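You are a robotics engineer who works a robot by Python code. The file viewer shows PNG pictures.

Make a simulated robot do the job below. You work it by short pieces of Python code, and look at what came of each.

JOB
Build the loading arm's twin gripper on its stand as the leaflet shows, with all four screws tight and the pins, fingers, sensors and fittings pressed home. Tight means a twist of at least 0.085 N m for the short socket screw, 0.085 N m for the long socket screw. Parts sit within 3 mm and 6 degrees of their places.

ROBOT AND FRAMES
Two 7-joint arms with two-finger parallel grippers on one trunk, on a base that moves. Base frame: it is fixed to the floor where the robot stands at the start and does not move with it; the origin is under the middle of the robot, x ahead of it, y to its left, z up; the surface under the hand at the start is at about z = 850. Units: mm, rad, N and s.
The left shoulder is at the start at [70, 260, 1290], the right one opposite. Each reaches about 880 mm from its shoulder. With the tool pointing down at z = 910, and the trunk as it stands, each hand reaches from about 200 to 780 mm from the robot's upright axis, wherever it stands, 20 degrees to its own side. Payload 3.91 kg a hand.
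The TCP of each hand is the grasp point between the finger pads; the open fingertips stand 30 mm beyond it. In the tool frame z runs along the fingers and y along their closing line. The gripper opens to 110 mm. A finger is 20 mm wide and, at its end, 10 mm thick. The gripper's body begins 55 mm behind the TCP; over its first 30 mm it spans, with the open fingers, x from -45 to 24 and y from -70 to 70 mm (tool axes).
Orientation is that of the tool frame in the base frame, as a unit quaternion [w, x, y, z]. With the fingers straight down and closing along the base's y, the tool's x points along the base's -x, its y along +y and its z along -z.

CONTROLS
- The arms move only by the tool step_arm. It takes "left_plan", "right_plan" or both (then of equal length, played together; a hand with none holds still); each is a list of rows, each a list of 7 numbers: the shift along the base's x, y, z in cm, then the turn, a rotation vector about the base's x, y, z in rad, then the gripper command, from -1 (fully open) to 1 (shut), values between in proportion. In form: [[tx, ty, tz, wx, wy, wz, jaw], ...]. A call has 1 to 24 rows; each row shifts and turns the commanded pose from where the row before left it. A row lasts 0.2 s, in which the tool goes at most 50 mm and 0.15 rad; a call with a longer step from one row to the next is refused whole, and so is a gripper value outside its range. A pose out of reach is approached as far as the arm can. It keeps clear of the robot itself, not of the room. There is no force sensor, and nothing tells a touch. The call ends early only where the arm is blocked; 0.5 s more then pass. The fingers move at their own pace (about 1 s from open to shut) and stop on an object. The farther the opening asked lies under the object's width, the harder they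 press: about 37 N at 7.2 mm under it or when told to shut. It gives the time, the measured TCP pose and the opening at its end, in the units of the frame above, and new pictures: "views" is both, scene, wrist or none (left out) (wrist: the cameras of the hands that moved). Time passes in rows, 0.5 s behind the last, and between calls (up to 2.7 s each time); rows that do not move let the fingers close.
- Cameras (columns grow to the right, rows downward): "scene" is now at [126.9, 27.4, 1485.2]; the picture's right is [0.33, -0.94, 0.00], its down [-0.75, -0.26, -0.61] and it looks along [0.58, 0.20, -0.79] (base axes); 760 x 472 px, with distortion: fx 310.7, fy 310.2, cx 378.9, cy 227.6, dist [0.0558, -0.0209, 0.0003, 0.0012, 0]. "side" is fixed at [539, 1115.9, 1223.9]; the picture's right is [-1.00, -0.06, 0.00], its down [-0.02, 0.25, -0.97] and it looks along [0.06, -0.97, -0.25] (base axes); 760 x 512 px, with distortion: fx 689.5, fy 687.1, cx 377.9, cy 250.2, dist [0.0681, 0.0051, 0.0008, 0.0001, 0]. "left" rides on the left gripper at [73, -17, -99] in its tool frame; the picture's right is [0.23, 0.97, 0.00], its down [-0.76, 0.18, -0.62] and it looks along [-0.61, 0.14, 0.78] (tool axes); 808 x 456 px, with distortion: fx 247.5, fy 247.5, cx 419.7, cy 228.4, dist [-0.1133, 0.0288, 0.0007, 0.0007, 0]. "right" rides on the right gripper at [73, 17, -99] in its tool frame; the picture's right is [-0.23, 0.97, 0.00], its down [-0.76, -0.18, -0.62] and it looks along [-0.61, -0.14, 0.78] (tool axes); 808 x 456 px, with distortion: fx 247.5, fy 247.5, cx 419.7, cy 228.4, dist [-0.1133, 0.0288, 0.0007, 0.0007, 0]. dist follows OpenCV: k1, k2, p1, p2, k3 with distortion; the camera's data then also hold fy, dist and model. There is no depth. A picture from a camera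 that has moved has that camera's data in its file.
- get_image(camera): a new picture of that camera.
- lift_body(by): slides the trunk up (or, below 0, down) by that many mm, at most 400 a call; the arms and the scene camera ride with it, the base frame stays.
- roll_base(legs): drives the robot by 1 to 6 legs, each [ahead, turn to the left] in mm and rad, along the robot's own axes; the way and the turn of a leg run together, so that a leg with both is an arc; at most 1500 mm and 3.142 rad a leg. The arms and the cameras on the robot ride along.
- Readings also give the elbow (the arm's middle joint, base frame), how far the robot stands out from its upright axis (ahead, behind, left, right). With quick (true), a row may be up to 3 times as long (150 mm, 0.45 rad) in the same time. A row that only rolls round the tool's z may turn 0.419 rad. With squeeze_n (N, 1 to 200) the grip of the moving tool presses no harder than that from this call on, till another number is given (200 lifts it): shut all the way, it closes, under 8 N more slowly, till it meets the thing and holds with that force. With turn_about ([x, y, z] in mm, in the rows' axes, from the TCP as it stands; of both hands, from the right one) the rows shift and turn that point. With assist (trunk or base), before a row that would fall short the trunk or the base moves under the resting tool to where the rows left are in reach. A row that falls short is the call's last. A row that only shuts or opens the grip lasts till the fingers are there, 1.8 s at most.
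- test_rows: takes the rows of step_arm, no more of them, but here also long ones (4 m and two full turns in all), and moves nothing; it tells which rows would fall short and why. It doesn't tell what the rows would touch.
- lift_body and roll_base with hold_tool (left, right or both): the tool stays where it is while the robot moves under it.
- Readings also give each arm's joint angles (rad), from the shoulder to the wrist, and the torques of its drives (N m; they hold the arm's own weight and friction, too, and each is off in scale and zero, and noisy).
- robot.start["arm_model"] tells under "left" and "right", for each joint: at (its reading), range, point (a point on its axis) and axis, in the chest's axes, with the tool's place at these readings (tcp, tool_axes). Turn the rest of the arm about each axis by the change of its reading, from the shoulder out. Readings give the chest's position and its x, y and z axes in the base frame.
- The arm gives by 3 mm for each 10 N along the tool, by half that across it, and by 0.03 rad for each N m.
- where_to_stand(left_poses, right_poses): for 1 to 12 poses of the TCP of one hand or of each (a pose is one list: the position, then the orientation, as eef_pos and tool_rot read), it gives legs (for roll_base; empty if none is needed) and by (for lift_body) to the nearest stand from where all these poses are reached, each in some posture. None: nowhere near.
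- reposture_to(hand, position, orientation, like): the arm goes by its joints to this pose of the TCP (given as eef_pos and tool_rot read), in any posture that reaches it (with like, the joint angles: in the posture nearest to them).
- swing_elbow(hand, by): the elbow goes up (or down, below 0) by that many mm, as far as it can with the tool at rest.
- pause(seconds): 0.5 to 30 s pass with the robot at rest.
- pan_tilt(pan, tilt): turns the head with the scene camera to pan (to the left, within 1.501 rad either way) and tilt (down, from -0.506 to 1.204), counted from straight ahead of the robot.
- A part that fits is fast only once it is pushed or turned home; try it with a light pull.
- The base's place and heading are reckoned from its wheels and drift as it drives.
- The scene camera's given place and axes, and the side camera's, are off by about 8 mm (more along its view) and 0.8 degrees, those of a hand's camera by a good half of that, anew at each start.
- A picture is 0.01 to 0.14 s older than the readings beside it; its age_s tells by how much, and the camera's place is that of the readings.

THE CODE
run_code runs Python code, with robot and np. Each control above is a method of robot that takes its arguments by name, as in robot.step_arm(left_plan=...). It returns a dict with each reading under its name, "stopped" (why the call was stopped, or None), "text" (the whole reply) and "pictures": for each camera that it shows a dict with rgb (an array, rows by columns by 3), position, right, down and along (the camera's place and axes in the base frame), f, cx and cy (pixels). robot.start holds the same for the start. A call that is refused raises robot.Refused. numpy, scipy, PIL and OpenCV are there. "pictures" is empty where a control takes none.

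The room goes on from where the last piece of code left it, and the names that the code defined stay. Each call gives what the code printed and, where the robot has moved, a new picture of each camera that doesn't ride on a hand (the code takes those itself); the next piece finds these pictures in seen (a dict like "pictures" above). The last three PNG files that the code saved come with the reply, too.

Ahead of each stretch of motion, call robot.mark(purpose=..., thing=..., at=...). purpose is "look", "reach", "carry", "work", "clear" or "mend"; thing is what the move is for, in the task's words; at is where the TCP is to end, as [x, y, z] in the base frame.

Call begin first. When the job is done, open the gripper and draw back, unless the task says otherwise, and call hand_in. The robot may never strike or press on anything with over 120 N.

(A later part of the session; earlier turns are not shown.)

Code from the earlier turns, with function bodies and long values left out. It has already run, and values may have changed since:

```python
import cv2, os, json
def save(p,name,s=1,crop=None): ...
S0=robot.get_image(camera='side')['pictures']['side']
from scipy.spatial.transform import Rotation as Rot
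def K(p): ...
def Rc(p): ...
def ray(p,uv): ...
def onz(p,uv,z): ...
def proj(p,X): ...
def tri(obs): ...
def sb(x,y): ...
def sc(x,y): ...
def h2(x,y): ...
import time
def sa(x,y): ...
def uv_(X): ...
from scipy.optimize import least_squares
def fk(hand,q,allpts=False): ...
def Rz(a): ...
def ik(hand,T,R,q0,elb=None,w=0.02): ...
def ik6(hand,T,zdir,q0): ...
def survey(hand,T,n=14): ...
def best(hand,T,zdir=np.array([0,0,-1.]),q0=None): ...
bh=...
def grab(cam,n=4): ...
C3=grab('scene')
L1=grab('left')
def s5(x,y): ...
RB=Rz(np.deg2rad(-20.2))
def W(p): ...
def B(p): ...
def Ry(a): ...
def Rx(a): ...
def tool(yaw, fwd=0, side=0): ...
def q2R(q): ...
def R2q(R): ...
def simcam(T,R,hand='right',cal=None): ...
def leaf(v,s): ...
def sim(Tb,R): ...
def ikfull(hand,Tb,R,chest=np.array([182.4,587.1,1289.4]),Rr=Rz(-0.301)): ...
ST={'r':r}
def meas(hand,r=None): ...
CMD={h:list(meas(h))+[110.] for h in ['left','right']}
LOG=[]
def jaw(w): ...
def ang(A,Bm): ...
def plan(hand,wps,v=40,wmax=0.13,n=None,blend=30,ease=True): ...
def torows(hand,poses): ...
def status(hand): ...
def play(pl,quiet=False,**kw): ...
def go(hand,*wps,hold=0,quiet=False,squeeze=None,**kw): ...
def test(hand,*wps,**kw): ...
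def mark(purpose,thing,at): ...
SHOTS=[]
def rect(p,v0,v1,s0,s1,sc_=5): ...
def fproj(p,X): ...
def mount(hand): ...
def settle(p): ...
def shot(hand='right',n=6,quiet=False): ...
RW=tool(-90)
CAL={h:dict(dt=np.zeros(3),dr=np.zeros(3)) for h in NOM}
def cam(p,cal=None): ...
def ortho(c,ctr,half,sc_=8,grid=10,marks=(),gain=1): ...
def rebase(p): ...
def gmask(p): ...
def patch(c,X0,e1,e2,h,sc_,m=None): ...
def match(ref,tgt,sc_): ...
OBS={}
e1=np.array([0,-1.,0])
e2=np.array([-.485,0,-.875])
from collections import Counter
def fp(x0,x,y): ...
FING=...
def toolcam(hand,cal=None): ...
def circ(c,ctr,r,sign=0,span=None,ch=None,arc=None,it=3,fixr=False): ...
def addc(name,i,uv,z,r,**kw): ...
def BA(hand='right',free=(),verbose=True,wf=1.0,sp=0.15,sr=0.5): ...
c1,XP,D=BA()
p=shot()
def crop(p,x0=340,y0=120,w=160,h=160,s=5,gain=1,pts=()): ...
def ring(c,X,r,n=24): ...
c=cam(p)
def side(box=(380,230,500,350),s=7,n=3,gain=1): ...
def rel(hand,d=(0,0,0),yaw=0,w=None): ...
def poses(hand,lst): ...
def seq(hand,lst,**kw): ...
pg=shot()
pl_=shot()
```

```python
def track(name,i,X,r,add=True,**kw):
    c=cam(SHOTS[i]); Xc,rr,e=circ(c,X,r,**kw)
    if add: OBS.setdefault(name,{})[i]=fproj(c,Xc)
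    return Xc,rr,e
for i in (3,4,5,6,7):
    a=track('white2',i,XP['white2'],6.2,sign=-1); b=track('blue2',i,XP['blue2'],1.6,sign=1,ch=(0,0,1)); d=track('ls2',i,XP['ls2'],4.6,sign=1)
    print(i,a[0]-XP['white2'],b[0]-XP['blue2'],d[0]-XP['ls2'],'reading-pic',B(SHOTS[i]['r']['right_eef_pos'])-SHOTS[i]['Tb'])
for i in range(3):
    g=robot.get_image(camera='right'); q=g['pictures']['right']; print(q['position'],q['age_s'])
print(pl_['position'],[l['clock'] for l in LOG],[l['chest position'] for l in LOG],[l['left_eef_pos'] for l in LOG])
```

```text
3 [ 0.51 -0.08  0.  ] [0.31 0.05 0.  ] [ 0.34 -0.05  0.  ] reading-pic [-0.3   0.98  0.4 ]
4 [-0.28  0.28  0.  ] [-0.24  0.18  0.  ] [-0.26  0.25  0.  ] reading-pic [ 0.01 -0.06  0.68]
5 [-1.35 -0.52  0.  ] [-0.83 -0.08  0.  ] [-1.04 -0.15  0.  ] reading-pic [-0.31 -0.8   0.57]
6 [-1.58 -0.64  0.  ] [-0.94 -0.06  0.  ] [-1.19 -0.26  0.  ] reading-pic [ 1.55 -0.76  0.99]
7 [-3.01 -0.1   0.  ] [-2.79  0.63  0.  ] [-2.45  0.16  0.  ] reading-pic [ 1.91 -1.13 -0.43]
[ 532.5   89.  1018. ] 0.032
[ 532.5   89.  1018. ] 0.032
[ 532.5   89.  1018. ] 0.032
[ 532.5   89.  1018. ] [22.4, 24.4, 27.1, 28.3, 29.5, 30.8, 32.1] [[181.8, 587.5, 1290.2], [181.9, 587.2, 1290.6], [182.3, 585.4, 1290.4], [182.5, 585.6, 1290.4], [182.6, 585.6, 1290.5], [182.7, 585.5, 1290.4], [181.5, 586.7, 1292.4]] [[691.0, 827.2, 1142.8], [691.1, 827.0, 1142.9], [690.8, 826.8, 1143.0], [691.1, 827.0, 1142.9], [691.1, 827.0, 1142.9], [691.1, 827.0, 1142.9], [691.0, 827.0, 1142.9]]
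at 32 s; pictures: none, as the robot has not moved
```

```python
def leafobs(ids_,step=14):
    cams={i:cam(SHOTS[i]) for i in ids_}; ms={i:gmask(SHOTS[i]) for i in ids_}; out={}
    for v in np.arange(305,-90,-step):
        for s in np.arange(15,270,step):
            X0=leaf(v,s)+np.array([-6,0,0]); T_={i:patch(cams[i],X0,e1,e2,14,2,ms[i]) for i in ids_}
            ids=[i for i,t in T_.items() if t is not None]
            if len(ids)<2: continue
            i0=ids[np.argmin([np.linalg.norm(cams[i]['position']-X0) for i in ids])]
            ref=patch(cams[i0],X0,e1,e2,8,2)
            if ref.mean(2).std()<10: continue
            o={i0:fproj(cams[i0],X0)}
            for i in ids:
                if i==i0: continue
                m=match(ref,T_[i],2)
                if m and m[1]>0.88 and m[2]>0.01: o[i]=fproj(cams[i],X0+m[0][0]*e1+m[0][1]*e2)
            if len(o)>1: out['lf_%d_%d'%(v,s)]=o
    return out
lf=np.array([v for k,v in XP.items() if k.startswith('lf')]); print('leaf offset',np.mean(lf[:,0]-655-(lf[:,2]-852)*.485/.875))
OBS={k:v for k,v in OBS.items() if not k.startswith('lf')}; OBS.update(leafobs(range(8)))
print(Counter(i for o in OBS.values() for i in o))
for i in range(3,8):
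    for nm,X_ in {'f4':(501.3,239.2,890),'f5':(501.3,193.2,890),'f6':(501.3,147.2,890)}.items():
        try:
            a=track(nm,i,X_,3.5,sign=1,add=False); print(nm,i,a)
        except Exception as e: print(e)
t0=time.time(); c1,XP,D=BA(sp=1.0,sr=1.5); print(time.time()-t0)
for i in range(3,8):
    p=SHOTS[i]; Tt=p['Tb']+D[i][:3]; Rt=Rot.from_rotvec(D[i][3:]/1000).as_matrix()@p['Rb']
    print(i,'true',Tt,'corr',D[i],'true-cmd',Tt-B(p['cmd'][0]),1000*Rot.from_matrix(Rt@(RB.T@p['cmd'][1]).T).as_rotvec())
```

```text
leaf offset -9.196488102646864
Counter({3: 73, 2: 43, 0: 42, 4: 39, 7: 27, 5: 16, 6: 16, 1: 9})
f4 3 (array([502.92, 239.61, 890.  ]), np.float64(4.47976340660891), np.float64(0.4589504952094121))
f5 3 (array([503.07, 194.44, 890.  ]), np.float64(4.688373974395954), np.float64(0.5824912346112883))
f6 3 (array([503.13, 148.75, 890.  ]), np.float64(4.824738251935378), np.float64(0.5516038215339895))
f4 4 (array([501.64, 240.29, 890.  ]), np.float64(5.126704219743598), np.float64(0.48779795122392927))
f5 4 (array([503.08, 193.08, 890.  ]), np.float64(3.8296500054129106), np.float64(0.14054678160966996))
f6 4 (array([502.96, 146.85, 890.  ]), np.float64(4.026854477475992), np.float64(0.23287708922695222))
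f4 5 (array([502.41, 238.7 , 890.  ]), np.float64(3.9442874479537506), np.float64(0.1823931371440555))
f5 5 (array([502.29, 192.2 , 890.  ]), np.float64(3.91423984530805), np.float64(0.19060108958419447))
f6 5 (array([502.1 , 145.86, 890.  ]), np.float64(4.027599490181785), np.float64(0.44795888783418936))
f4 6 (array([502.48, 238.76, 890.  ]), np.float64(3.9419836670198842), np.float64(0.23282599989406177))
f5 6 (array([502.38, 192.18, 890.  ]), np.float64(3.9485128439942576), np.float64(0.15176896327244607))
f6 6 (array([502.09, 145.89, 890.  ]), np.float64(4.092868154613169), np.float64(0.3543737657377685))
f4 7 (array([501.45, 239.35, 890.  ]), np.float64(3.987731440737254), np.float64(0.21131139464412138))
f5 7 (array([501.36, 192.44, 890.  ]), np.float64(3.983591569877738), np.float64(0.2001435228429586))
f6 7 (array([501.13, 146.  , 890.  ]), np.float64(4.045730606213283), np.float64(0.35021065494101883))
cal [ 6.25 -0.08 -1.35  5.68 -4.    5.99  0.    0.    0.   -0.81  0.88 -0.62] 
 sd [ 0.46  0.27  0.75  1.37  1.42  1.66 10.    3.    3.    0.17  0.19  0.67] cost 132.0
 rms px {0: 0.29, 1: 0.08, 2: 0.26, 3: 0.09, 4: 0.11, 5: 0.05, 6: 0.09, 7: 0.06} 
 fing [-0.09  0.01  0.37  0.09 -0.08 -0.39  0.13  0.82  0.73 -0.26 -0.79 -1.64 -0.22  0.03 -0.11 -0.07 -0.12  0.09 -0.06  0.46]
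 pose corr [1.63 0.68 0.98 1.44 1.09 1.82]
8.648210048675537
3 true [462.38 186.21 991.42] corr [-0.92 -0.41  0.22  1.44  0.88 -0.18] true-cmd [-0.62 -2.79  1.42] [ 2.11  3.51 -2.22]
4 true [458.48 189.15 928.37] corr [-0.37 -0.52  0.25 -0.28  0.54 -0.81] true-cmd [-0.02  0.15 -1.63] [-1.17 -2.22 -0.82]
5 true [454.86 192.71 898.96] corr [ 0.48  0.02  0.03 -0.75 -0.47  1.33] true-cmd [-0.04 -0.49  1.96] [-1.87 -3.73 -1.63]
6 true [454.38 193.16 895.88] corr [ 0.55  0.03 -0.14 -0.15 -1.09  1.01] true-cmd [-0.52 -0.04  1.38] [-2.36 -3.94 -1.74]
7 true [453.76 193.61 917.65] corr [ 1.63 -0.68 -0.98 -0.34 -0.31 -0.52] true-cmd [-1.14  0.41  1.15] [-1.36 -2.87 -1.99]
at 32 s; pictures: none, as the robot has not moved
```

```python
CAL['right']=c1
def fixpose(i,d):
    p=SHOTS[i]; p.setdefault('Tb0',p['Tb'].copy()); p.setdefault('Rb0',p['Rb'].copy())
    return dict(p,Tb=p['Tb']+d[:3],Rb=Rot.from_rotvec(d[3:]/1000).as_matrix()@p['Rb'])
P6=fixpose(6,D[6]); P7=fixpose(7,D[7]); P5=fixpose(5,D[5]); P0=fixpose(0,D[0])
for z in (857.5,858.5,859.5):
    h=circ(cam(P7),(455,193.2,z),4.8,sign=1,arc=(-20,200)); print('tray hole',h,'in tool 6',(h[0]-P6['Tb'])@P6['Rb'])
for z in (873,874):
    h=circ(cam(P5),(454.5,193,z),4.3,span=1.0); print('pin top',h,(h[0]-P6['Tb'])@P6['Rb'])
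print({k:v for k,v in XP.items() if not k.startswith('lf')})
for z in (890,894): print([onz(cam(P0),h2(*q),z) for q in [(838,300),(879,293),(818,259),(884,248)]])
# the commanded pose sits this far from the true one
def setbase(hand,off,rot=(0,0,0)):
    CMD[hand][0]=CMD[hand][0]+W(off); CMD[hand][1]=Rot.from_rotvec(W(rot)/1000).as_matrix()@CMD[hand][1]
setbase('right',(-0.6,-0.1,1.4),(-1.5,-3,-1.8))
mark('carry','first dowel pin',(472,600,960))
go('right',((456,200,965),RW,0),((460,260,980),RW,0),((472,540,975),RW,0),((472,600,958),RW,0))
p=shot(); save(p,'a.png',2); save(ortho(cam(p),(460,614,894),45,10),'b.png')
```

```text
tray hole (array([454.24, 192.52, 857.5 ]), np.float64(5.0917903008244565), np.float64(0.15470093535599183)) in tool 6 [-0.56 -0.29 38.38]
tray hole (array([454.34, 193.01, 858.5 ]), np.float64(5.060313110423592), np.float64(0.1535479654800173)) in tool 6 [-0.07 -0.19 37.38]
tray hole (array([454.44, 193.52, 859.5 ]), np.float64(5.025351989305435), np.float64(0.15323645280199658)) in tool 6 [ 0.44 -0.08 36.37]
pin top (array([454.97, 192.95, 873.  ]), np.float64(4.448640467760344), np.float64(0.22845983069759596)) [-0.16  0.49 22.88]
pin top (array([454.22, 193.26, 874.  ]), np.float64(4.031706935759588), np.float64(0.32485546817065664)) [ 0.15 -0.25 21.87]
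{'white2': array([406.79, 239.29, 879.78]), 'blue2': array([406.83, 285.77, 879.8 ]), 'ls2': array([454.43, 239.25, 899.86]), 'keytip': array([566.07, 224.84, 875.09])}
[array([470.83, 598.46, 890.  ]), array([470.89, 626.96, 890.  ]), array([440.65, 590.72, 890.  ]), array([441.31, 634.39, 890.  ])]
[array([469.32, 598.78, 894.  ]), array([469.39, 626.94, 894.  ]), array([439.51, 591.13, 894.  ]), array([440.16, 634.28, 894.  ])]
right B=[471.91 600.7  959.4 ] err=[-0.09  0.7   1.4 ] rot=[ 0.65  4.42 -1.21] w=8.5 q=[ 1.62  0.06 -1.92  1.57 -1.23  0.06 -1.58]
shot 8 right [471.95 600.01 958.45] err [-0.05  0.01  0.45] rot [ 0.62  5.59 -1.39]
at 35 s; pictures: scene, side, a.png, b.png
```

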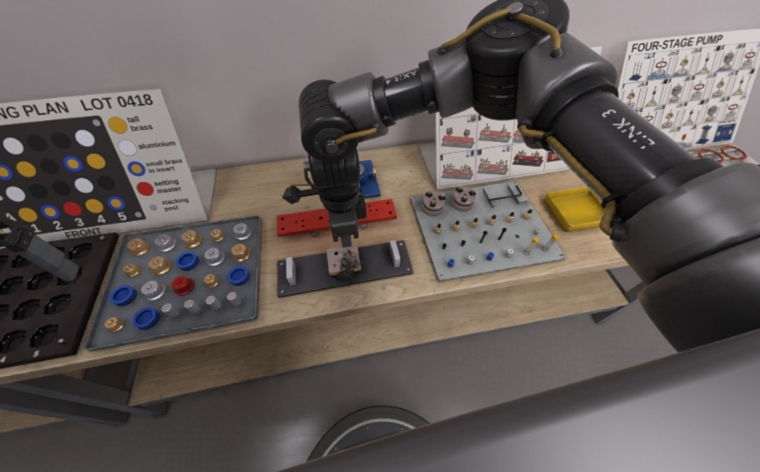

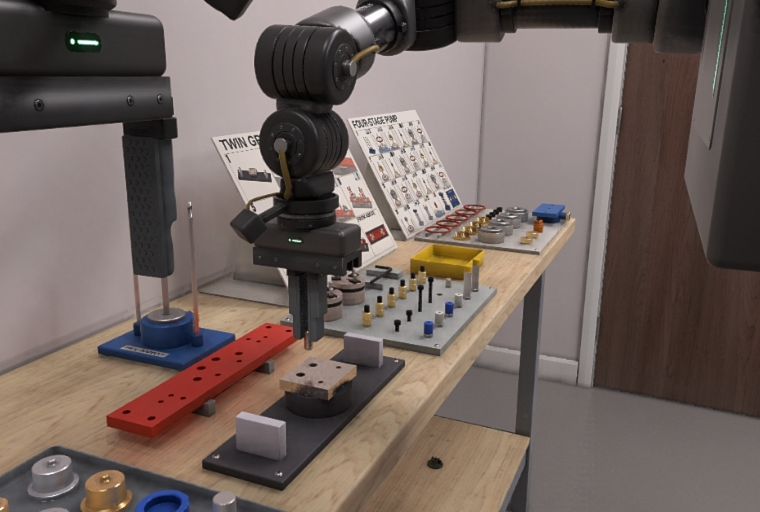

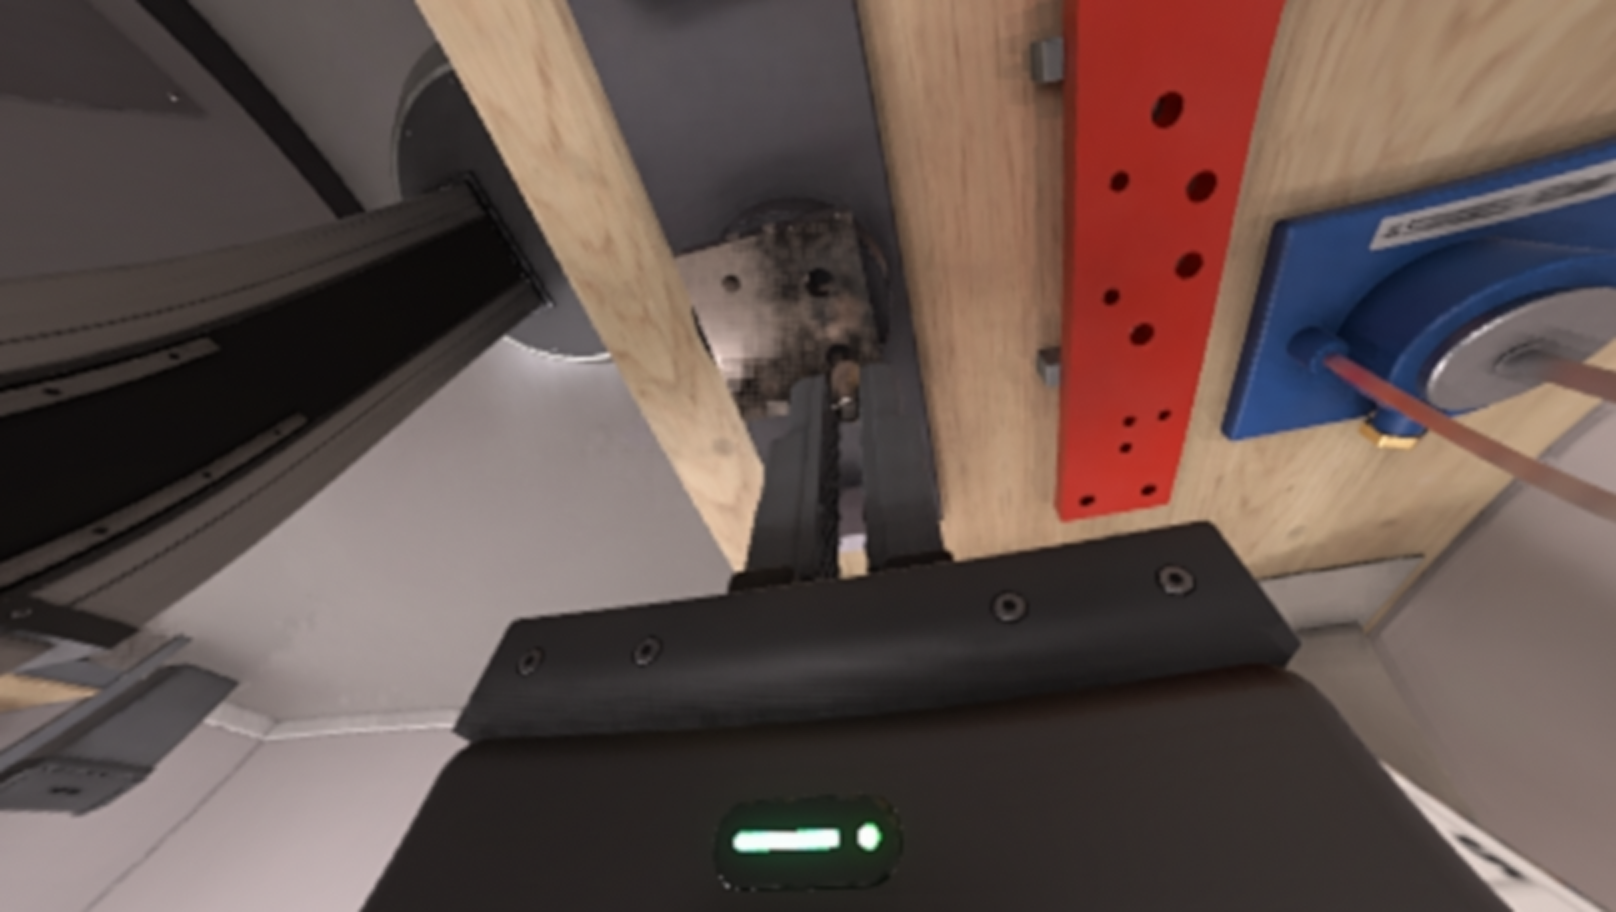

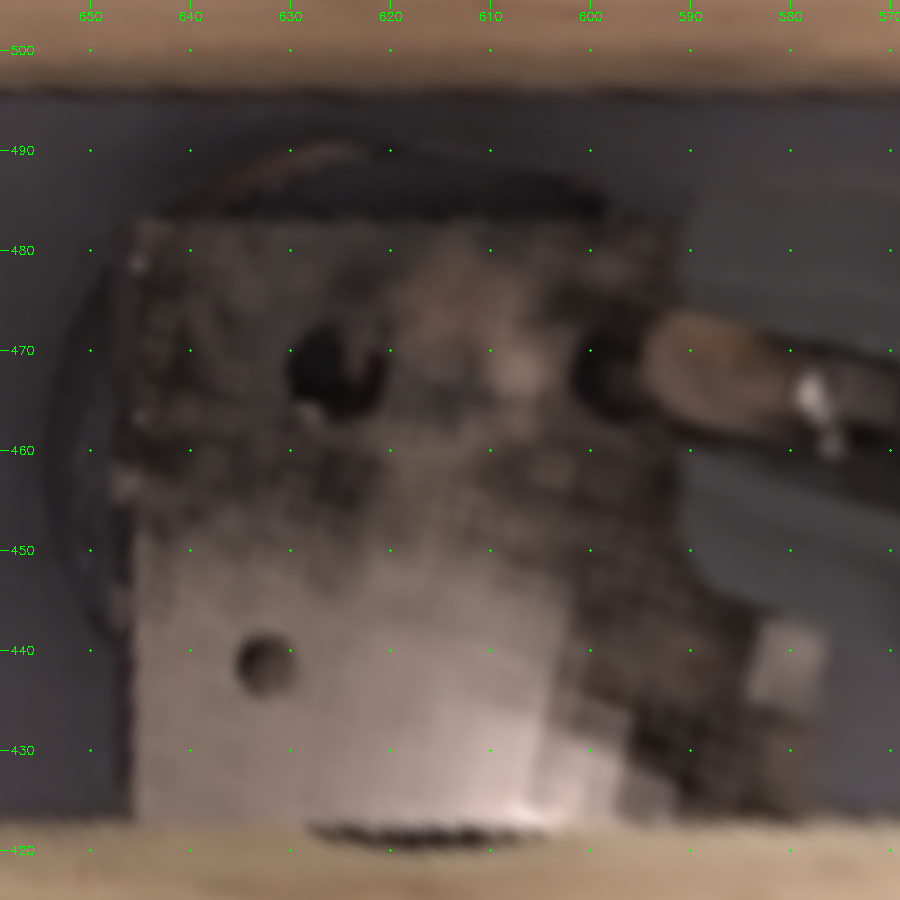

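```python
from scipy.special import ndtr
def blob(c,X,r,ch=None,margin=2.5,fixr=False,excl=None):
    X=np.array(X,float); rg=ring(c,X,r,32); lo=np.floor(rg.min(0)-margin).astype(int); hi=np.ceil(rg.max(0)+margin).astype(int)
    H,Wd=c['rgb'].shape[:2]
    if lo.min()<0 or hi[0]>=Wd or hi[1]>=H: return None
    xx,yy=np.meshgrid(np.arange(lo[0],hi[0]+1),np.arange(lo[1],hi[1]+1)); px=np.c_[xx.ravel(),yy.ravel()].astype(float)
    I=c['rgb'][yy.ravel(),xx.ravel()].astype(float); I=I.mean(1) if ch is None else I@np.array(ch,float)
    P=onz(c,px,X[2])[:,:2]; u0=fproj(c,X); J=np.array([fproj(c,X+[1,0,0])-u0,fproj(c,X+[0,1,0])-u0]).T; Ji=np.linalg.inv(J)
    def sd(q):
        d=P-q[:2]; n=np.linalg.norm(d,axis=1)+1e-9; g=np.linalg.norm((d/n[:,None])@Ji,axis=1); return (n-q[2])/g
    keep=sd([*X[:2],r])<margin
    if excl is not None: keep&=~excl(px,P)
    def f(q):
        s=ndtr(-sd(q)/q[3]); A=np.c_[s,1-s,(1-s)[:,None]*(px-u0)][keep]
        co=np.linalg.lstsq(A,I[keep],rcond=None)[0]; f.co=co
        return np.r_[A@co-I[keep],(q[2]-r)*(300 if fixr else 3),(q[3]-0.8)*30]
    s=least_squares(f,[*X[:2],r,0.8],loss='soft_l1',f_scale=4)
    return np.r_[s.x[:2],X[2]],s.x[2],np.sqrt(np.mean(s.fun**2))/abs(f.co[0]-f.co[1])
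def fixedcam(p,d=np.zeros(6)):
    M=Rot.from_rotvec(np.array(d[3:])/1000).as_matrix()@RB.T@Rc(p)
    return dict(position=B(p['position'])+d[:3],right=M[:,0],down=M[:,1],along=M[:,2],f=p['f'],fy=p['fy'],cx=p['cx'],cy=p['cy'],dist=p['dist'],rgb=p['rgb'])
S1=grab('side',6); S0=dict(S1,rgb=S0['rgb'])
def pnp(c,Xs,uvs,sp=10,sr=20,free=None):
    Xs=np.array(Xs,float); uvs=np.array(uvs,float); M0=Rc(c)
    def mk(d):
        M=Rot.from_rotvec(d[3:]/1000).as_matrix()@M0
        return dict(c,position=np.array(c['position'])+d[:3],right=M[:,0],down=M[:,1],along=M[:,2])
    s=least_squares(lambda d:np.r_[(fproj(mk(d),Xs)-uvs).ravel()/0.2,d[:3]/sp,d[3:]/sr],np.zeros(6),loss='soft_l1',f_scale=2)
    return mk(s.x),s.x,np.sqrt(np.mean((fproj(mk(s.x),Xs)-uvs)**2))
BH={'lf':(16,131,4),'ln':(-16,131,4),'cl_a':(0,99,2.7),'cl':(0,84,2.7),'cl_b':(-15,84,2.7),'sl':(0,40,4.5),'scl':(-15,21.5,3),'pl':(15,14,4.5),'pr':(15,-14,4.5),'scr':(-15,-21.5,3),'sr':(0,-40,4.5),'cr_b':(15,-84,2.7),'cr':(0,-84,2.7),'cr_a':(0,-99,2.7),'rf':(16,-131,4),'rn':(-16,-131,4)}
save(ortho(cam(SHOTS[8]),(590,570,872),(40,110),6),'a.png')
save(ortho(cam(P0),(530,612,872),(110,160),4),'b.png')
```

```text
at 35 s; pictures: a.png, b.png
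```

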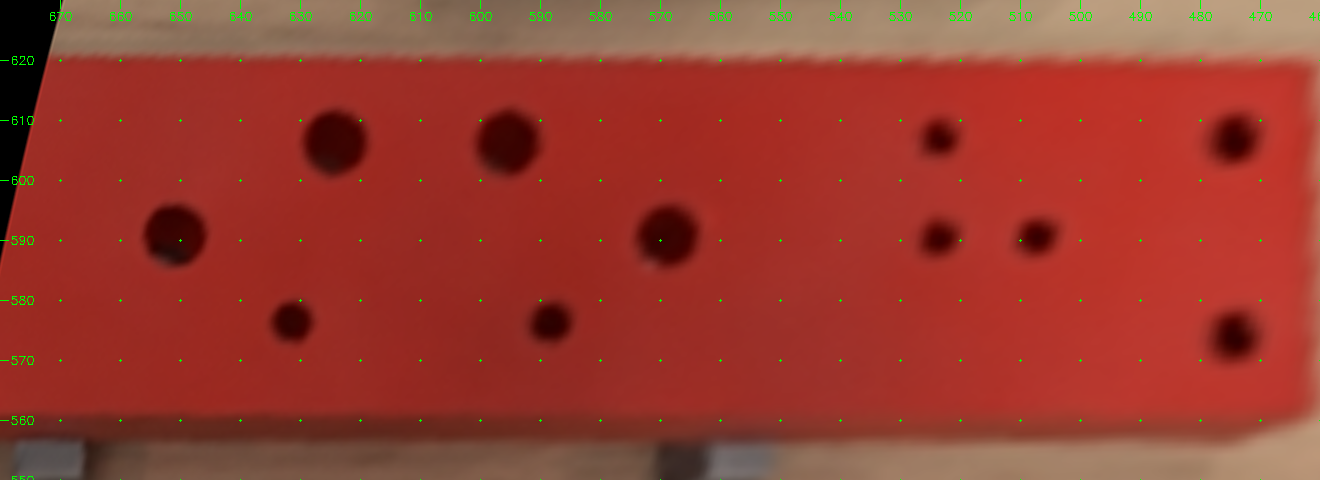

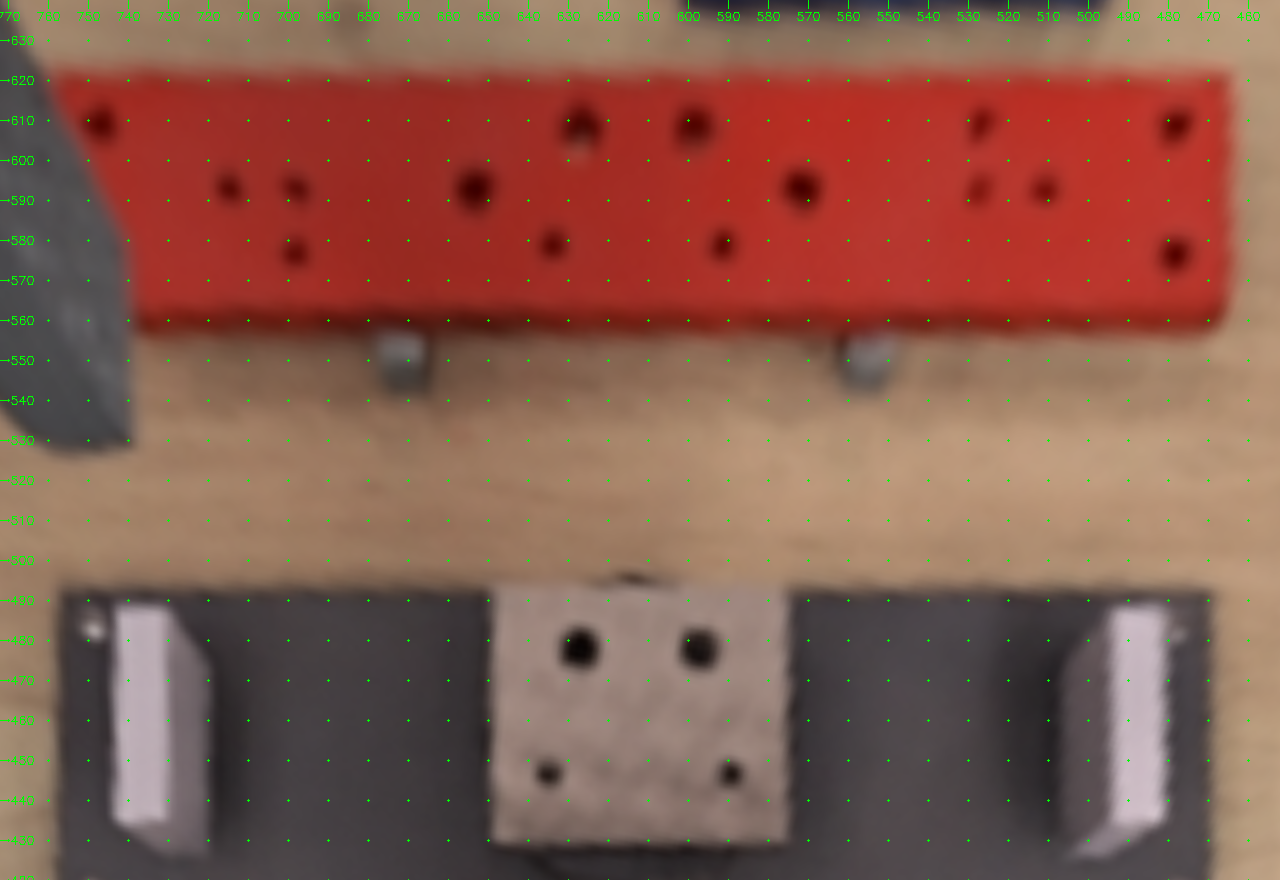

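```python
from scipy.sparse import lil_matrix
L1.update(hand='left',w=110,id=len(SHOTS)); settle(L1); SHOTS.append(L1); iL=L1['id']
FIX={'S':fixedcam(S0),'C':fixedcam(C3)}; FD={'S':np.zeros(6),'C':np.zeros(6)}; DD={i:np.array(d) for i,d in D.items()}
def movecam(c,d):
    M=Rot.from_rotvec(d[3:]/1000).as_matrix()@Rc(c); return dict(c,position=np.array(c['position'])+d[:3],right=M[:,0],down=M[:,1],along=M[:,2])
def tp_(i,d=None):
    p=SHOTS[i]; d=DD.get(i,np.zeros(6)) if d is None else d
    return dict(p,Tb=p['Tb']+d[:3],Rb=Rot.from_rotvec(d[3:]/1000).as_matrix()@p['Rb'])
def VC(i): return movecam(FIX[i],FD[i]) if isinstance(i,str) else cam(tp_(i))
BH={'lf':(16,135,4),'ln':(-16,135,4),'cl_a':(0,102.3,2.9),'cl':(0,86,2.9),'cl_b':(-16.3,86,2.9),'sl':(0,41,5),'scl':(-14.3,21.4,3.3),'pl':(15.4,14.3,5),'pr':(15.4,-14.3,5),'scr':(-14.3,-21.4,3.3),'sr':(0,-41,5),'cr_b':(16.3,-86,2.9),'cr':(0,-86,2.9),'cr_a':(0,-102.3,2.9),'rf':(16,-135,4),'rn':(-16,-135,4)}
bc=np.array([591.5,611.5,872]); fc=np.array([453.5,612.5,894])
G={'b_'+k:(bc+[u,v,0],r) for k,(u,v,r) in BH.items()}
G.update({'f_'+k:(fc+[BH[k][0],BH[k][1],0],r) for k,r in [('pl',4.8),('pr',4.8),('scl',3),('scr',3)]})
order=['lf','ln','cl_a','cl','cl_b','sl','scl','pl','pr','scr','sr','cr_b','cr','cr_a','rf','rn']
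init={'S':{**{'b_'+k:sb(*s) for k,(s,c) in zip(order,bh)},'f_pr':sb(891,499),'f_pl':sb(842,538),'f_scr':sb(994,510),'f_scl':sb(922,568)},
'C':{'b_lf':s5(110,888),'b_ln':s5(111,940),'b_rn':s5(652,858),'b_rf':s5(638,810),'b_sl':s5(303,885),'f_pr':s5(442,1051),'f_pl':s5(379,1061),'f_scr':s5(469,1105),'f_scl':s5(371,1121)},
iL:{'b_rn':h2(175,301),'b_lf':h2(498,404),'b_ln':h2(494,375),'b_rf':h2(201,337),'f_pr':h2(256,217),'f_pl':h2(301,230),'f_scr':h2(217,165),'f_scl':h2(293,188)},
0:{'b_rn':h2(726,432),'b_lf':h2(1038,417),'f_pr':h2(838,300),'f_pl':h2(879,293),'f_scr':h2(818,259),'f_scl':h2(884,248)},
8:{'b_sl':h2(1167,108),'b_pl':h2(1201,186),'b_rn':h2(1087,500),'b_rf':h2(1148,490),'f_scl':h2(731,283),'f_pl':h2(820,283)}}
skip={'C':['b_cl_a','b_cr_b'],0:['b_ln'],8:['f_pr','f_scr','f_pl'],iL:[],'S':[]}
for i,o in init.items():
    c,d,e=pnp(VC(i),[G[k][0] for k in o],list(o.values())); n=0
    for k,(X_,r_) in G.items():
        if k in skip[i]: continue
        b=blob(c,X_,r_,ch=(1,0,0) if k[0]=='b' else None,margin=2.0)
        if b and np.linalg.norm(b[0]-X_)<2 and b[2]<0.15: OBS.setdefault(k,{})[i]=fproj(c,b[0]); n+=1
    print(i,d,e,n)
# tray ties
for nm,X_,r_,uvs in [('white2',XP['white2'],6.2,{'S':sb(1473,219),'C':s5(1256,1053)}),('blue2',XP['blue2'],6,{'S':sb(1437,253),'C':s5(1158,1068)}),('ls2',XP['ls2'],4.5,{'S':sb(1364,151),'C':s5(1225,941)})]:
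    for i,uv in uvs.items(): OBS[nm][i]=np.array(uv)
SIG={}
def BA2(verbose=True,free=(),use=None):
    names=[n for n,o in OBS.items() if len(o)>1 and (use is None or use(n))]
    ids=sorted({i for n in names for i in OBS[n]},key=str); n=len(ids)
    X0=np.array([tri([(VC(i),uv) for i,uv in OBS[nm].items()])[0] for nm in names])
    per={i:(np.array([k for k,nm in enumerate(names) if i in OBS[nm]]),np.array([OBS[nm][i] for nm in names if i in OBS[nm]])) for i in ids}
    sg={i:np.array([SIG.get((names[k],i),0.3 if names[k].startswith('lf') else 0.2) for k in per[i][0]])[:,None] for i in ids}
    NP=12; hs=['right','left']
    def mk(x):
        cal={}
        for k,h in enumerate(hs):
            y=x[NP*k:]; cal[h]=dict(dt=y[:3],dr=y[3:6]/1000)
            if 'f' in free: cal[h]['fs']=1+y[6]/1000
            if 'c' in free: cal[h].update(dcx=y[7],dcy=y[8])
        return cal
    pri=np.array([[10,10,10,20,20,20] if isinstance(i,str) else [SHOTS[i].get('sp',0.9)]*3+[1.5]*3 for i in ids],float)
    def f(x,parts=False):
        cal=mk(x); D=x[2*NP:2*NP+6*n].reshape(n,6); Xs=x[2*NP+6*n:].reshape(-1,3); res=[]
        for k,i in enumerate(ids):
            c=movecam(FIX[i],D[k]) if isinstance(i,str) else cam(tp_(i,D[k]),cal)
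            res.append(((fproj(c,Xs[per[i][0]])-per[i][1])/sg[i]).ravel())
        rf=[]
        for k,h in enumerate(hs):
            if FING[h]:
                FP=np.array([q[0] for q in FING[h]],float); rf.append((fproj(toolcam(h,cal),FP+np.sign(FP)*x[9:12])-np.array([q[1] for q in FING[h]])).ravel()/0.6)
        if parts: return res,rf,D,Xs
        return np.concatenate(res+rf+[(D/pri).ravel(),x[:2*NP]/np.tile([5,5,5,10,10,10,10,3,3,2,.5,.7],2)])
    x0=np.r_[np.concatenate([np.r_[CAL[h]['dt'],CAL[h]['dr']*1000,np.zeros(6)] for h in hs]),np.concatenate([FD[i] if isinstance(i,str) else DD.get(i,np.zeros(6)) for i in ids]),X0.ravel()]
    m=len(f(x0)); Sp=np.zeros((m,len(x0)),bool); row=0
    for k,i in enumerate(ids):
        for j in per[i][0]:
            Sp[row:row+2,2*NP+6*k:2*NP+6*k+6]=1; Sp[row:row+2,2*NP+6*n+3*j:2*NP+6*n+3*j+3]=1
            if not isinstance(i,str): o=NP*hs.index(SHOTS[i]['hand']); Sp[row:row+2,o:o+9]=1
            row+=2
    nf=2*sum(len(FING[h]) for h in hs); Sp[row:row+nf,:2*NP]=1; row+=nf
    Sp[row:row+6*n,2*NP:2*NP+6*n]=np.eye(6*n); Sp[row+6*n:,:2*NP]=np.eye(2*NP)
    groups=[[j] for j in range(2*NP)]+[list(range(2*NP+j,2*NP+6*n,6)) for j in range(6)]+[list(range(2*NP+6*n+j,len(x0),3)) for j in range(3)]
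    x=x0.copy(); nimg=row
    for it in range(12):
        r0=f(x); J=np.zeros((m,len(x)))
        for g in groups:
            y=x.copy(); y[g]+=1e-3; J[:,g]=((f(y)-r0)/1e-3)[:,None]*Sp[:,g]
        w=np.ones(m); w[:nimg]=1/(1+(r0[:nimg]/2.5)**2)**(0.5 if it>1 else 0.25)
        H=(J*w[:,None]).T@(J*w[:,None]); dx=-np.linalg.solve(H+1e-6*np.eye(len(x)),J.T@(w*w*r0)); x+=dx
        if np.abs(dx).max()<0.02: break
    res,rf,D,Xs=f(x,True); sd=np.sqrt(np.diag(np.linalg.inv(H+1e-6*np.eye(len(x)))))
    if verbose:
        print('right',x[:12],'sd',sd[:9]); print('left',x[12:21],'sd',sd[12:21])
        print('rms',{i:float(round(np.sqrt(np.mean(r_**2)),1)) for i,r_ in zip(ids,res)},'cost',np.sum((w*r0)**2).round(),m-len(x))
    return mk(x),dict(zip(names,Xs)),dict(zip(ids,D))
def adopt(res):
    global XP
    CAL.update(res[0]); XP=res[1]
    for i,d in res[2].items(): (FD if isinstance(i,str) else DD)[i]=d
for nm in ['white2','blue2','ls2']:
    for i in ['S','C',0]: SIG[(nm,i)]=0.5
t0=time.time(); res=BA2(); adopt(res); print(time.time()-t0)
for k,v in XP.items():
    if not k.startswith('lf'): print(k,v,list(OBS[k]))
print(res[2])
```

```text
S [-11.66  14.98  12.7   -3.67  34.47   5.92] 0.16776470331654547 20
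C [  6.3    9.37  14.12 -11.39   9.26  -1.41] 0.07420793314315363 17
9 [  5.12   4.74   8.68 -12.26  15.63  -2.02] 0.34275200192852245 20
0 [ 2.52  2.78  3.81 -7.47 11.84 -4.78] 0.17924858678960331 19
8 [ 0.01  0.88 -0.6   2.03 -4.28  1.72] 0.29722072477486117 12
right [ 6.35  0.04 -1.57  6.5  -4.13  5.85  0.    0.    0.   -0.81  0.9  -0.7 ] sd [ 0.41  0.25  0.64  1.33  1.36  1.45 10.    3.    3.  ]
left [-0.53 -2.74 -2.65  8.57 -3.47  2.69  0.    0.    0.  ] sd [ 1.73  1.88  1.84  2.43  3.55  2.31 10.    3.    3.  ]
rms {0: 0.8, 1: 0.3, 2: 1.1, 3: 0.3, 4: 0.4, 5: 0.2, 6: 0.3, 7: 0.2, 8: 0.3, 9: 0.5, 'C': 0.2, 'S': 0.3} cost 144.0 411
0.8160805702209473
white2 [407.11 239.51 881.01] [3, 4, 0, 5, 6, 7, 'S', 'C']
blue2 [407.27 285.68 881.26] [3, 4, 5, 6, 7, 'S', 'C']
ls2 [454.57 239.62 901.44] [3, 4, 5, 6, 7, 'S', 'C']
keytip [565.85 224.96 875.5 ] [3, 4, 1]
b_lf [604.7  744.34 877.3 ] ['S', 'C', 9, 0]
b_ln [572.74 744.43 877.41] ['S', 'C', 9]
b_cl_a [588.34 712.66 877.62] ['S', 9, 0]
b_cl [588.64 696.31 877.3 ] ['S', 9, 0]
b_cl_b [572.63 696.5  877.39] ['S', 'C', 9, 0]
b_sl [588.46 652.36 877.38] ['S', 'C', 9, 0, 8]
b_scl [574.5  633.24 877.31] ['S', 'C', 9, 0, 8]
b_pl [603.52 626.32 877.37] ['S', 'C', 9, 0, 8]
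b_pr [603.38 598.31 877.48] ['S', 'C', 9, 0, 8]
b_scr [574.36 591.37 877.45] ['S', 'C', 9, 0, 8]
b_sr [588.44 572.17 877.27] ['S', 'C', 9, 0, 8]
b_cr_b [604.33 528.09 877.38] ['S', 9, 0, 8]
b_cr [588.19 528.38 877.36] ['S', 'C', 9, 0, 8]
b_cr_a [588.39 512.14 877.2 ] ['S', 'C', 9, 0, 8]
b_rf [604.25 480.08 877.22] ['S', 'C', 9, 0, 8]
b_rn [572.21 480.16 877.35] ['S', 'C', 9, 0, 8]
f_pl [468.44 626.44 895.49] ['S', 'C', 9, 0]
f_pr [468.28 598.66 895.64] ['S', 'C', 9, 0]
f_scl [439.41 633.61 895.57] ['S', 'C', 9, 0, 8]
f_scr [439.39 591.28 895.35] ['S', 'C', 9, 0]
{0: array([ 0.2 ,  0.21, -0.11, -0.38,  0.5 ,  0.54]), 1: array([-1.37,  0.45,  0.53,  0.43, -0.64, -1.41]), 2: array([-0.15,  0.59, -0.49, -0.11,  0.71,  0.59]), 3: array([-0.97, -0.35,  0.09,  0.81,  0.62, -0.53]), 4: array([-0.47, -0.55,  0.27, -0.25,  0.49, -1.02]), 5: array([ 0.37, -0.07,  0.21, -0.3 , -0.13,  1.2 ]), 6: array([ 0.45, -0.06,  0.06,  0.19, -0.56,  0.9 ]), 7: array([ 1.55, -0.76, -0.91, -0.15, -0.26, -0.66]), 8: array([ 0.44,  0.57,  0.28, -0.45, -0.23,  0.44]), 9: array([ 0.02, -0.09,  0.09, -0.17, -0.06, -0.04]), 'C': array([ 2.81,  3.69, -2.01, -4.41, -8.44,  2.7 ]), 'S': array([-10.84,   2.84,   1.8 ,  -1.98,  13.95,   4.16])}
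at 35 s; pictures: none, as the robot has not moved
```

```python
P6=tp_(6);P7=tp_(7);P5=tp_(5);P8=tp_(8)
for z in (859,860,861):
    h=circ(cam(P7),(455,193.2,z),4.8,sign=1,arc=(-20,200)); print('tray hole',h,'in tool 6',(h[0]-P6['Tb'])@P6['Rb'])
def SC(p=None):
    return dict(VC('S'),rgb=(p or grab('side',6))['rgb'])
cs=SC()
b=blob(dict(cs,rgb=S1['rgb']),(454.5,193.5,860),5); print('side tray hole',b)
print(tri([(cs,fproj(cs,b[0])),(cam(P7),fproj(cam(P7),h[0]))]))
def tpt(p,x): return p['Tb']+np.array(x,float)@p['Rb'].T
def cyl(c,p,x,z0,z1,r):
    return [ring(c,tpt(p,(x[0],x[1],z)),r,16) for z in (z0,z1)]
save(np.hstack([crop(cs,285,315,50,70,12,1.2,cyl(cs,P8,(0.4,0),21,41,4.4)+[ring(cs,XP['f_pr'],4.8,16)]),crop(SHOTS[8],395,160,60,70,12,1.4,cyl(cam(P8),P8,(0.4,0),21,41,4.4)+[ring(cam(P8),XP['f_pr'],4.8,16)])]),'a.png')
```

```text
tray hole (array([454.27, 193.12, 859.  ]), np.float64(5.056056118610021), np.float64(0.15459532598183892)) in tool 6 [ 0.13 -0.13 37.07]
tray hole (array([454.37, 193.63, 860.  ]), np.float64(5.020325988699506), np.float64(0.1537482302245482)) in tool 6 [ 0.63 -0.03 36.07]
tray hole (array([454.48, 194.12, 861.  ]), np.float64(4.995415211496506), np.float64(0.1545897888094479)) in tool 6 [ 1.12  0.08 35.07]
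side tray hole (array([454.56, 192.01, 860.  ]), np.float64(4.673624798142149), np.float64(0.049855786134396646))
(array([454.22, 193.75, 860.51]), [array([-0.1,  0. ]), array([-0.3,  0.2])])
at 35 s; pictures: a.png
```

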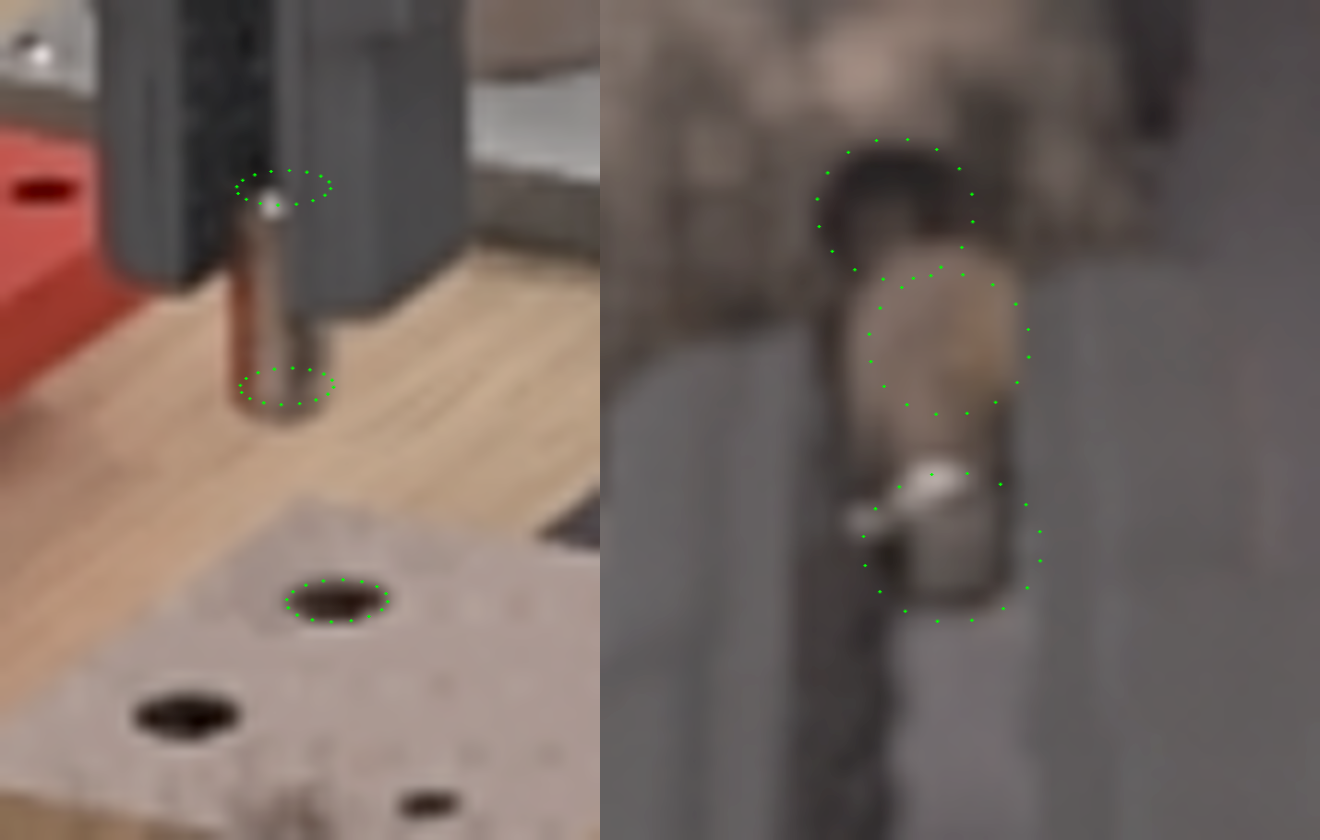

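```python
def locate(p,names=None,verbose=True,sp=1.0):
    """true pose of a shot from known dark holes"""
    i=p['id']; DD.setdefault(i,np.zeros(6)); m=gmask(p)
    for it in range(2):
        c=cam(tp_(i)); Xs=[];uvs=[];nm=[]
        for k in (names or LM):
            X_,r_,ch=LM[k]; u=fproj(c,X_)
            if (X_-c['position'])@c['along']<20 or not(5<u[0]<803 and 5<u[1]<451) or not m[int(u[1]),int(u[0])]: continue
            if np.linalg.norm(X_-c['position'])>330: continue
            b=blob(c,X_,r_,ch=ch,margin=2.5)
            if b and np.linalg.norm(b[0]-X_)<(3 if it==0 else 1) and b[2]<0.12 and abs(b[1]-r_)<0.8: Xs.append(X_);uvs.append(fproj(c,b[0]));nm.append(k)
        if not Xs: print('no landmarks'); return tp_(i)
        Xs=np.array(Xs);uvs=np.array(uvs)
        s=least_squares(lambda d:np.r_[(fproj(cam(tp_(i,d)),Xs)-uvs).ravel()/0.15,d[:3]/sp,d[3:]/1.3],DD[i],loss='soft_l1',f_scale=2); DD[i]=s.x
    for k,u in zip(nm,uvs): OBS.setdefault(k,{})[i]=u
    q=tp_(i)
    if verbose: print('true',q['Tb'],'true-cmd',q['Tb']-B(p['cmd'][0]),'corr',s.x,'n',len(nm),'rms %.2f'%np.sqrt(np.mean((fproj(cam(q),Xs)-uvs)**2)))
    return q
LM={k:(XP[k],G[k][1]*0.98,(1,0,0)) for k in G if k[0]=='b'}
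tip=np.array([1.0,0,41.8]); hole=np.array([468.35,598.5,895.5])
d=hole+[0,0,4]-tpt(P8,tip); print(d)
mark('carry','first dowel pin',B(CMD['right'][0])+d-[0,0,12])
go('right',rel('right',d),v=10)
p=shot(); q=locate(p); print('tip-hole',tpt(q,tip)-hole)
cs=SC()
save(np.hstack([crop(cs,285,325,50,70,12,1.2,cyl(cs,q,tip,21.8,41.8,4.6)+[ring(cs,hole,4.8,16)]),crop(p,395,160,60,70,12,1.4,cyl(cam(q),q,tip,21.8,41.8,4.6)+[ring(cam(q),hole,4.8,16)])]),'a.png')
```

```text
[ -3.81  -3.09 -17.43]
right B=[469.58 598.03 941.2 ] err=[1.39 1.12 0.63] rot=[ 0.65  4.42 -1.21] w=8.5 q=[ 1.59  0.07 -1.94  1.56 -1.21  0.03 -1.59]
shot 10 right [468.78 597.32 939.77] err [ 0.59  0.41 -0.8 ] rot [ 1.75  5.55 -0.43]
true [469.13 597.15 940.15] true-cmd [ 0.94  0.24 -0.42] corr [ 0.35 -0.17  0.38 -0.36  0.16 -0.55] n 10 rms 0.10
tip-hole [ 0.55 -0.29  2.85]
at 36 s; pictures: scene, side, a.png
```

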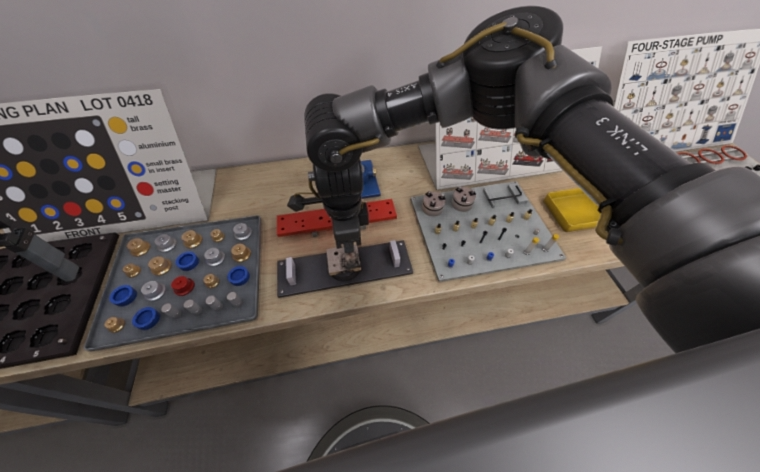

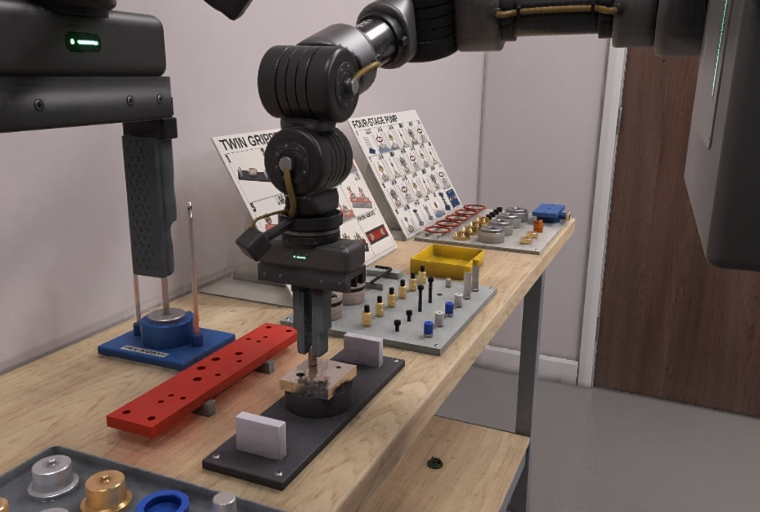

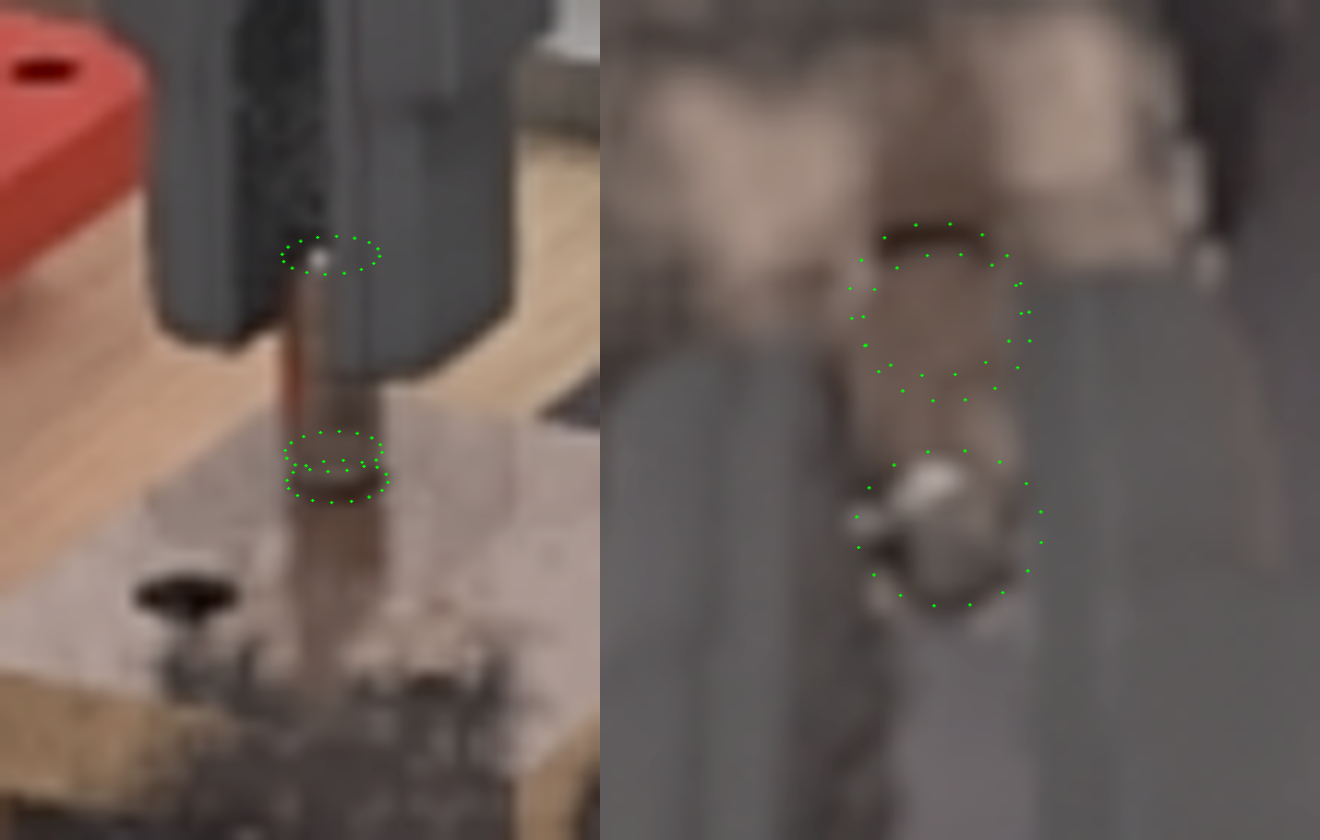

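```python
mark('work','first dowel pin',B(CMD['right'][0])-[0,0,12])
seq('right',[rel('right',(-0.45,0.1,-1)),rel('right',(-0.45,0.1,-3.5)),rel('right',(-0.45,0.1,-6)),rel('right',(-0.45,0.1,-8.5)),rel('right',(-0.45,0.1,-11))])
p=shot(); q=locate(p); print('tip-hole',tpt(q,tip)-hole, ST['r']['right_joint torques'],SHOTS[-2]['r']['right_joint torques'])
cs=SC()
def view2(p,q,tip,hole,z0,r,rh=None,g=1.3):
    cs=SC(); u=fproj(cs,hole); u2=fproj(cam(q),hole); rh=rh or r
    return np.hstack([crop(cs,int(u[0])-28,int(u[1])-45,56,70,12,1.2,cyl(cs,q,tip,z0,tip[2],r)+[ring(cs,hole,rh,16)]),crop(p,int(u2[0])-30,int(u2[1])-22,60,70,12,g,cyl(cam(q),q,tip,z0,tip[2],r)+[ring(cam(q),hole,rh,16)])])
save(view2(p,q,tip,hole,21.8,4.6),'a.png')
```

```text
right B=[468.13 599.09 932.6 ] err=[0.39 2.08 3.03] rot=[ 0.65  4.42 -1.21] w=8.5 q=[ 1.58  0.06 -1.94  1.55 -1.2   0.02 -1.6 ]
shot 11 right [468.14 597.51 932.67] err [0.4  0.51 3.1 ] rot [-0.23  2.78 -2.52]
true [468.51 597.57 932.09] true-cmd [0.77 0.57 2.52] corr [ 0.38  0.06 -0.57  0.01  0.18  0.21] n 9 rms 0.07
tip-hole [ 0.04  0.06 -5.21] [19.99, 0.8, 6.89, 0.05, 0.18, -0.28, -0.28] [23.71, 1.39, 9.04, 0.49, -0.04, -0.32, -0.28]
at 37 s; pictures: scene, side, a.png
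```

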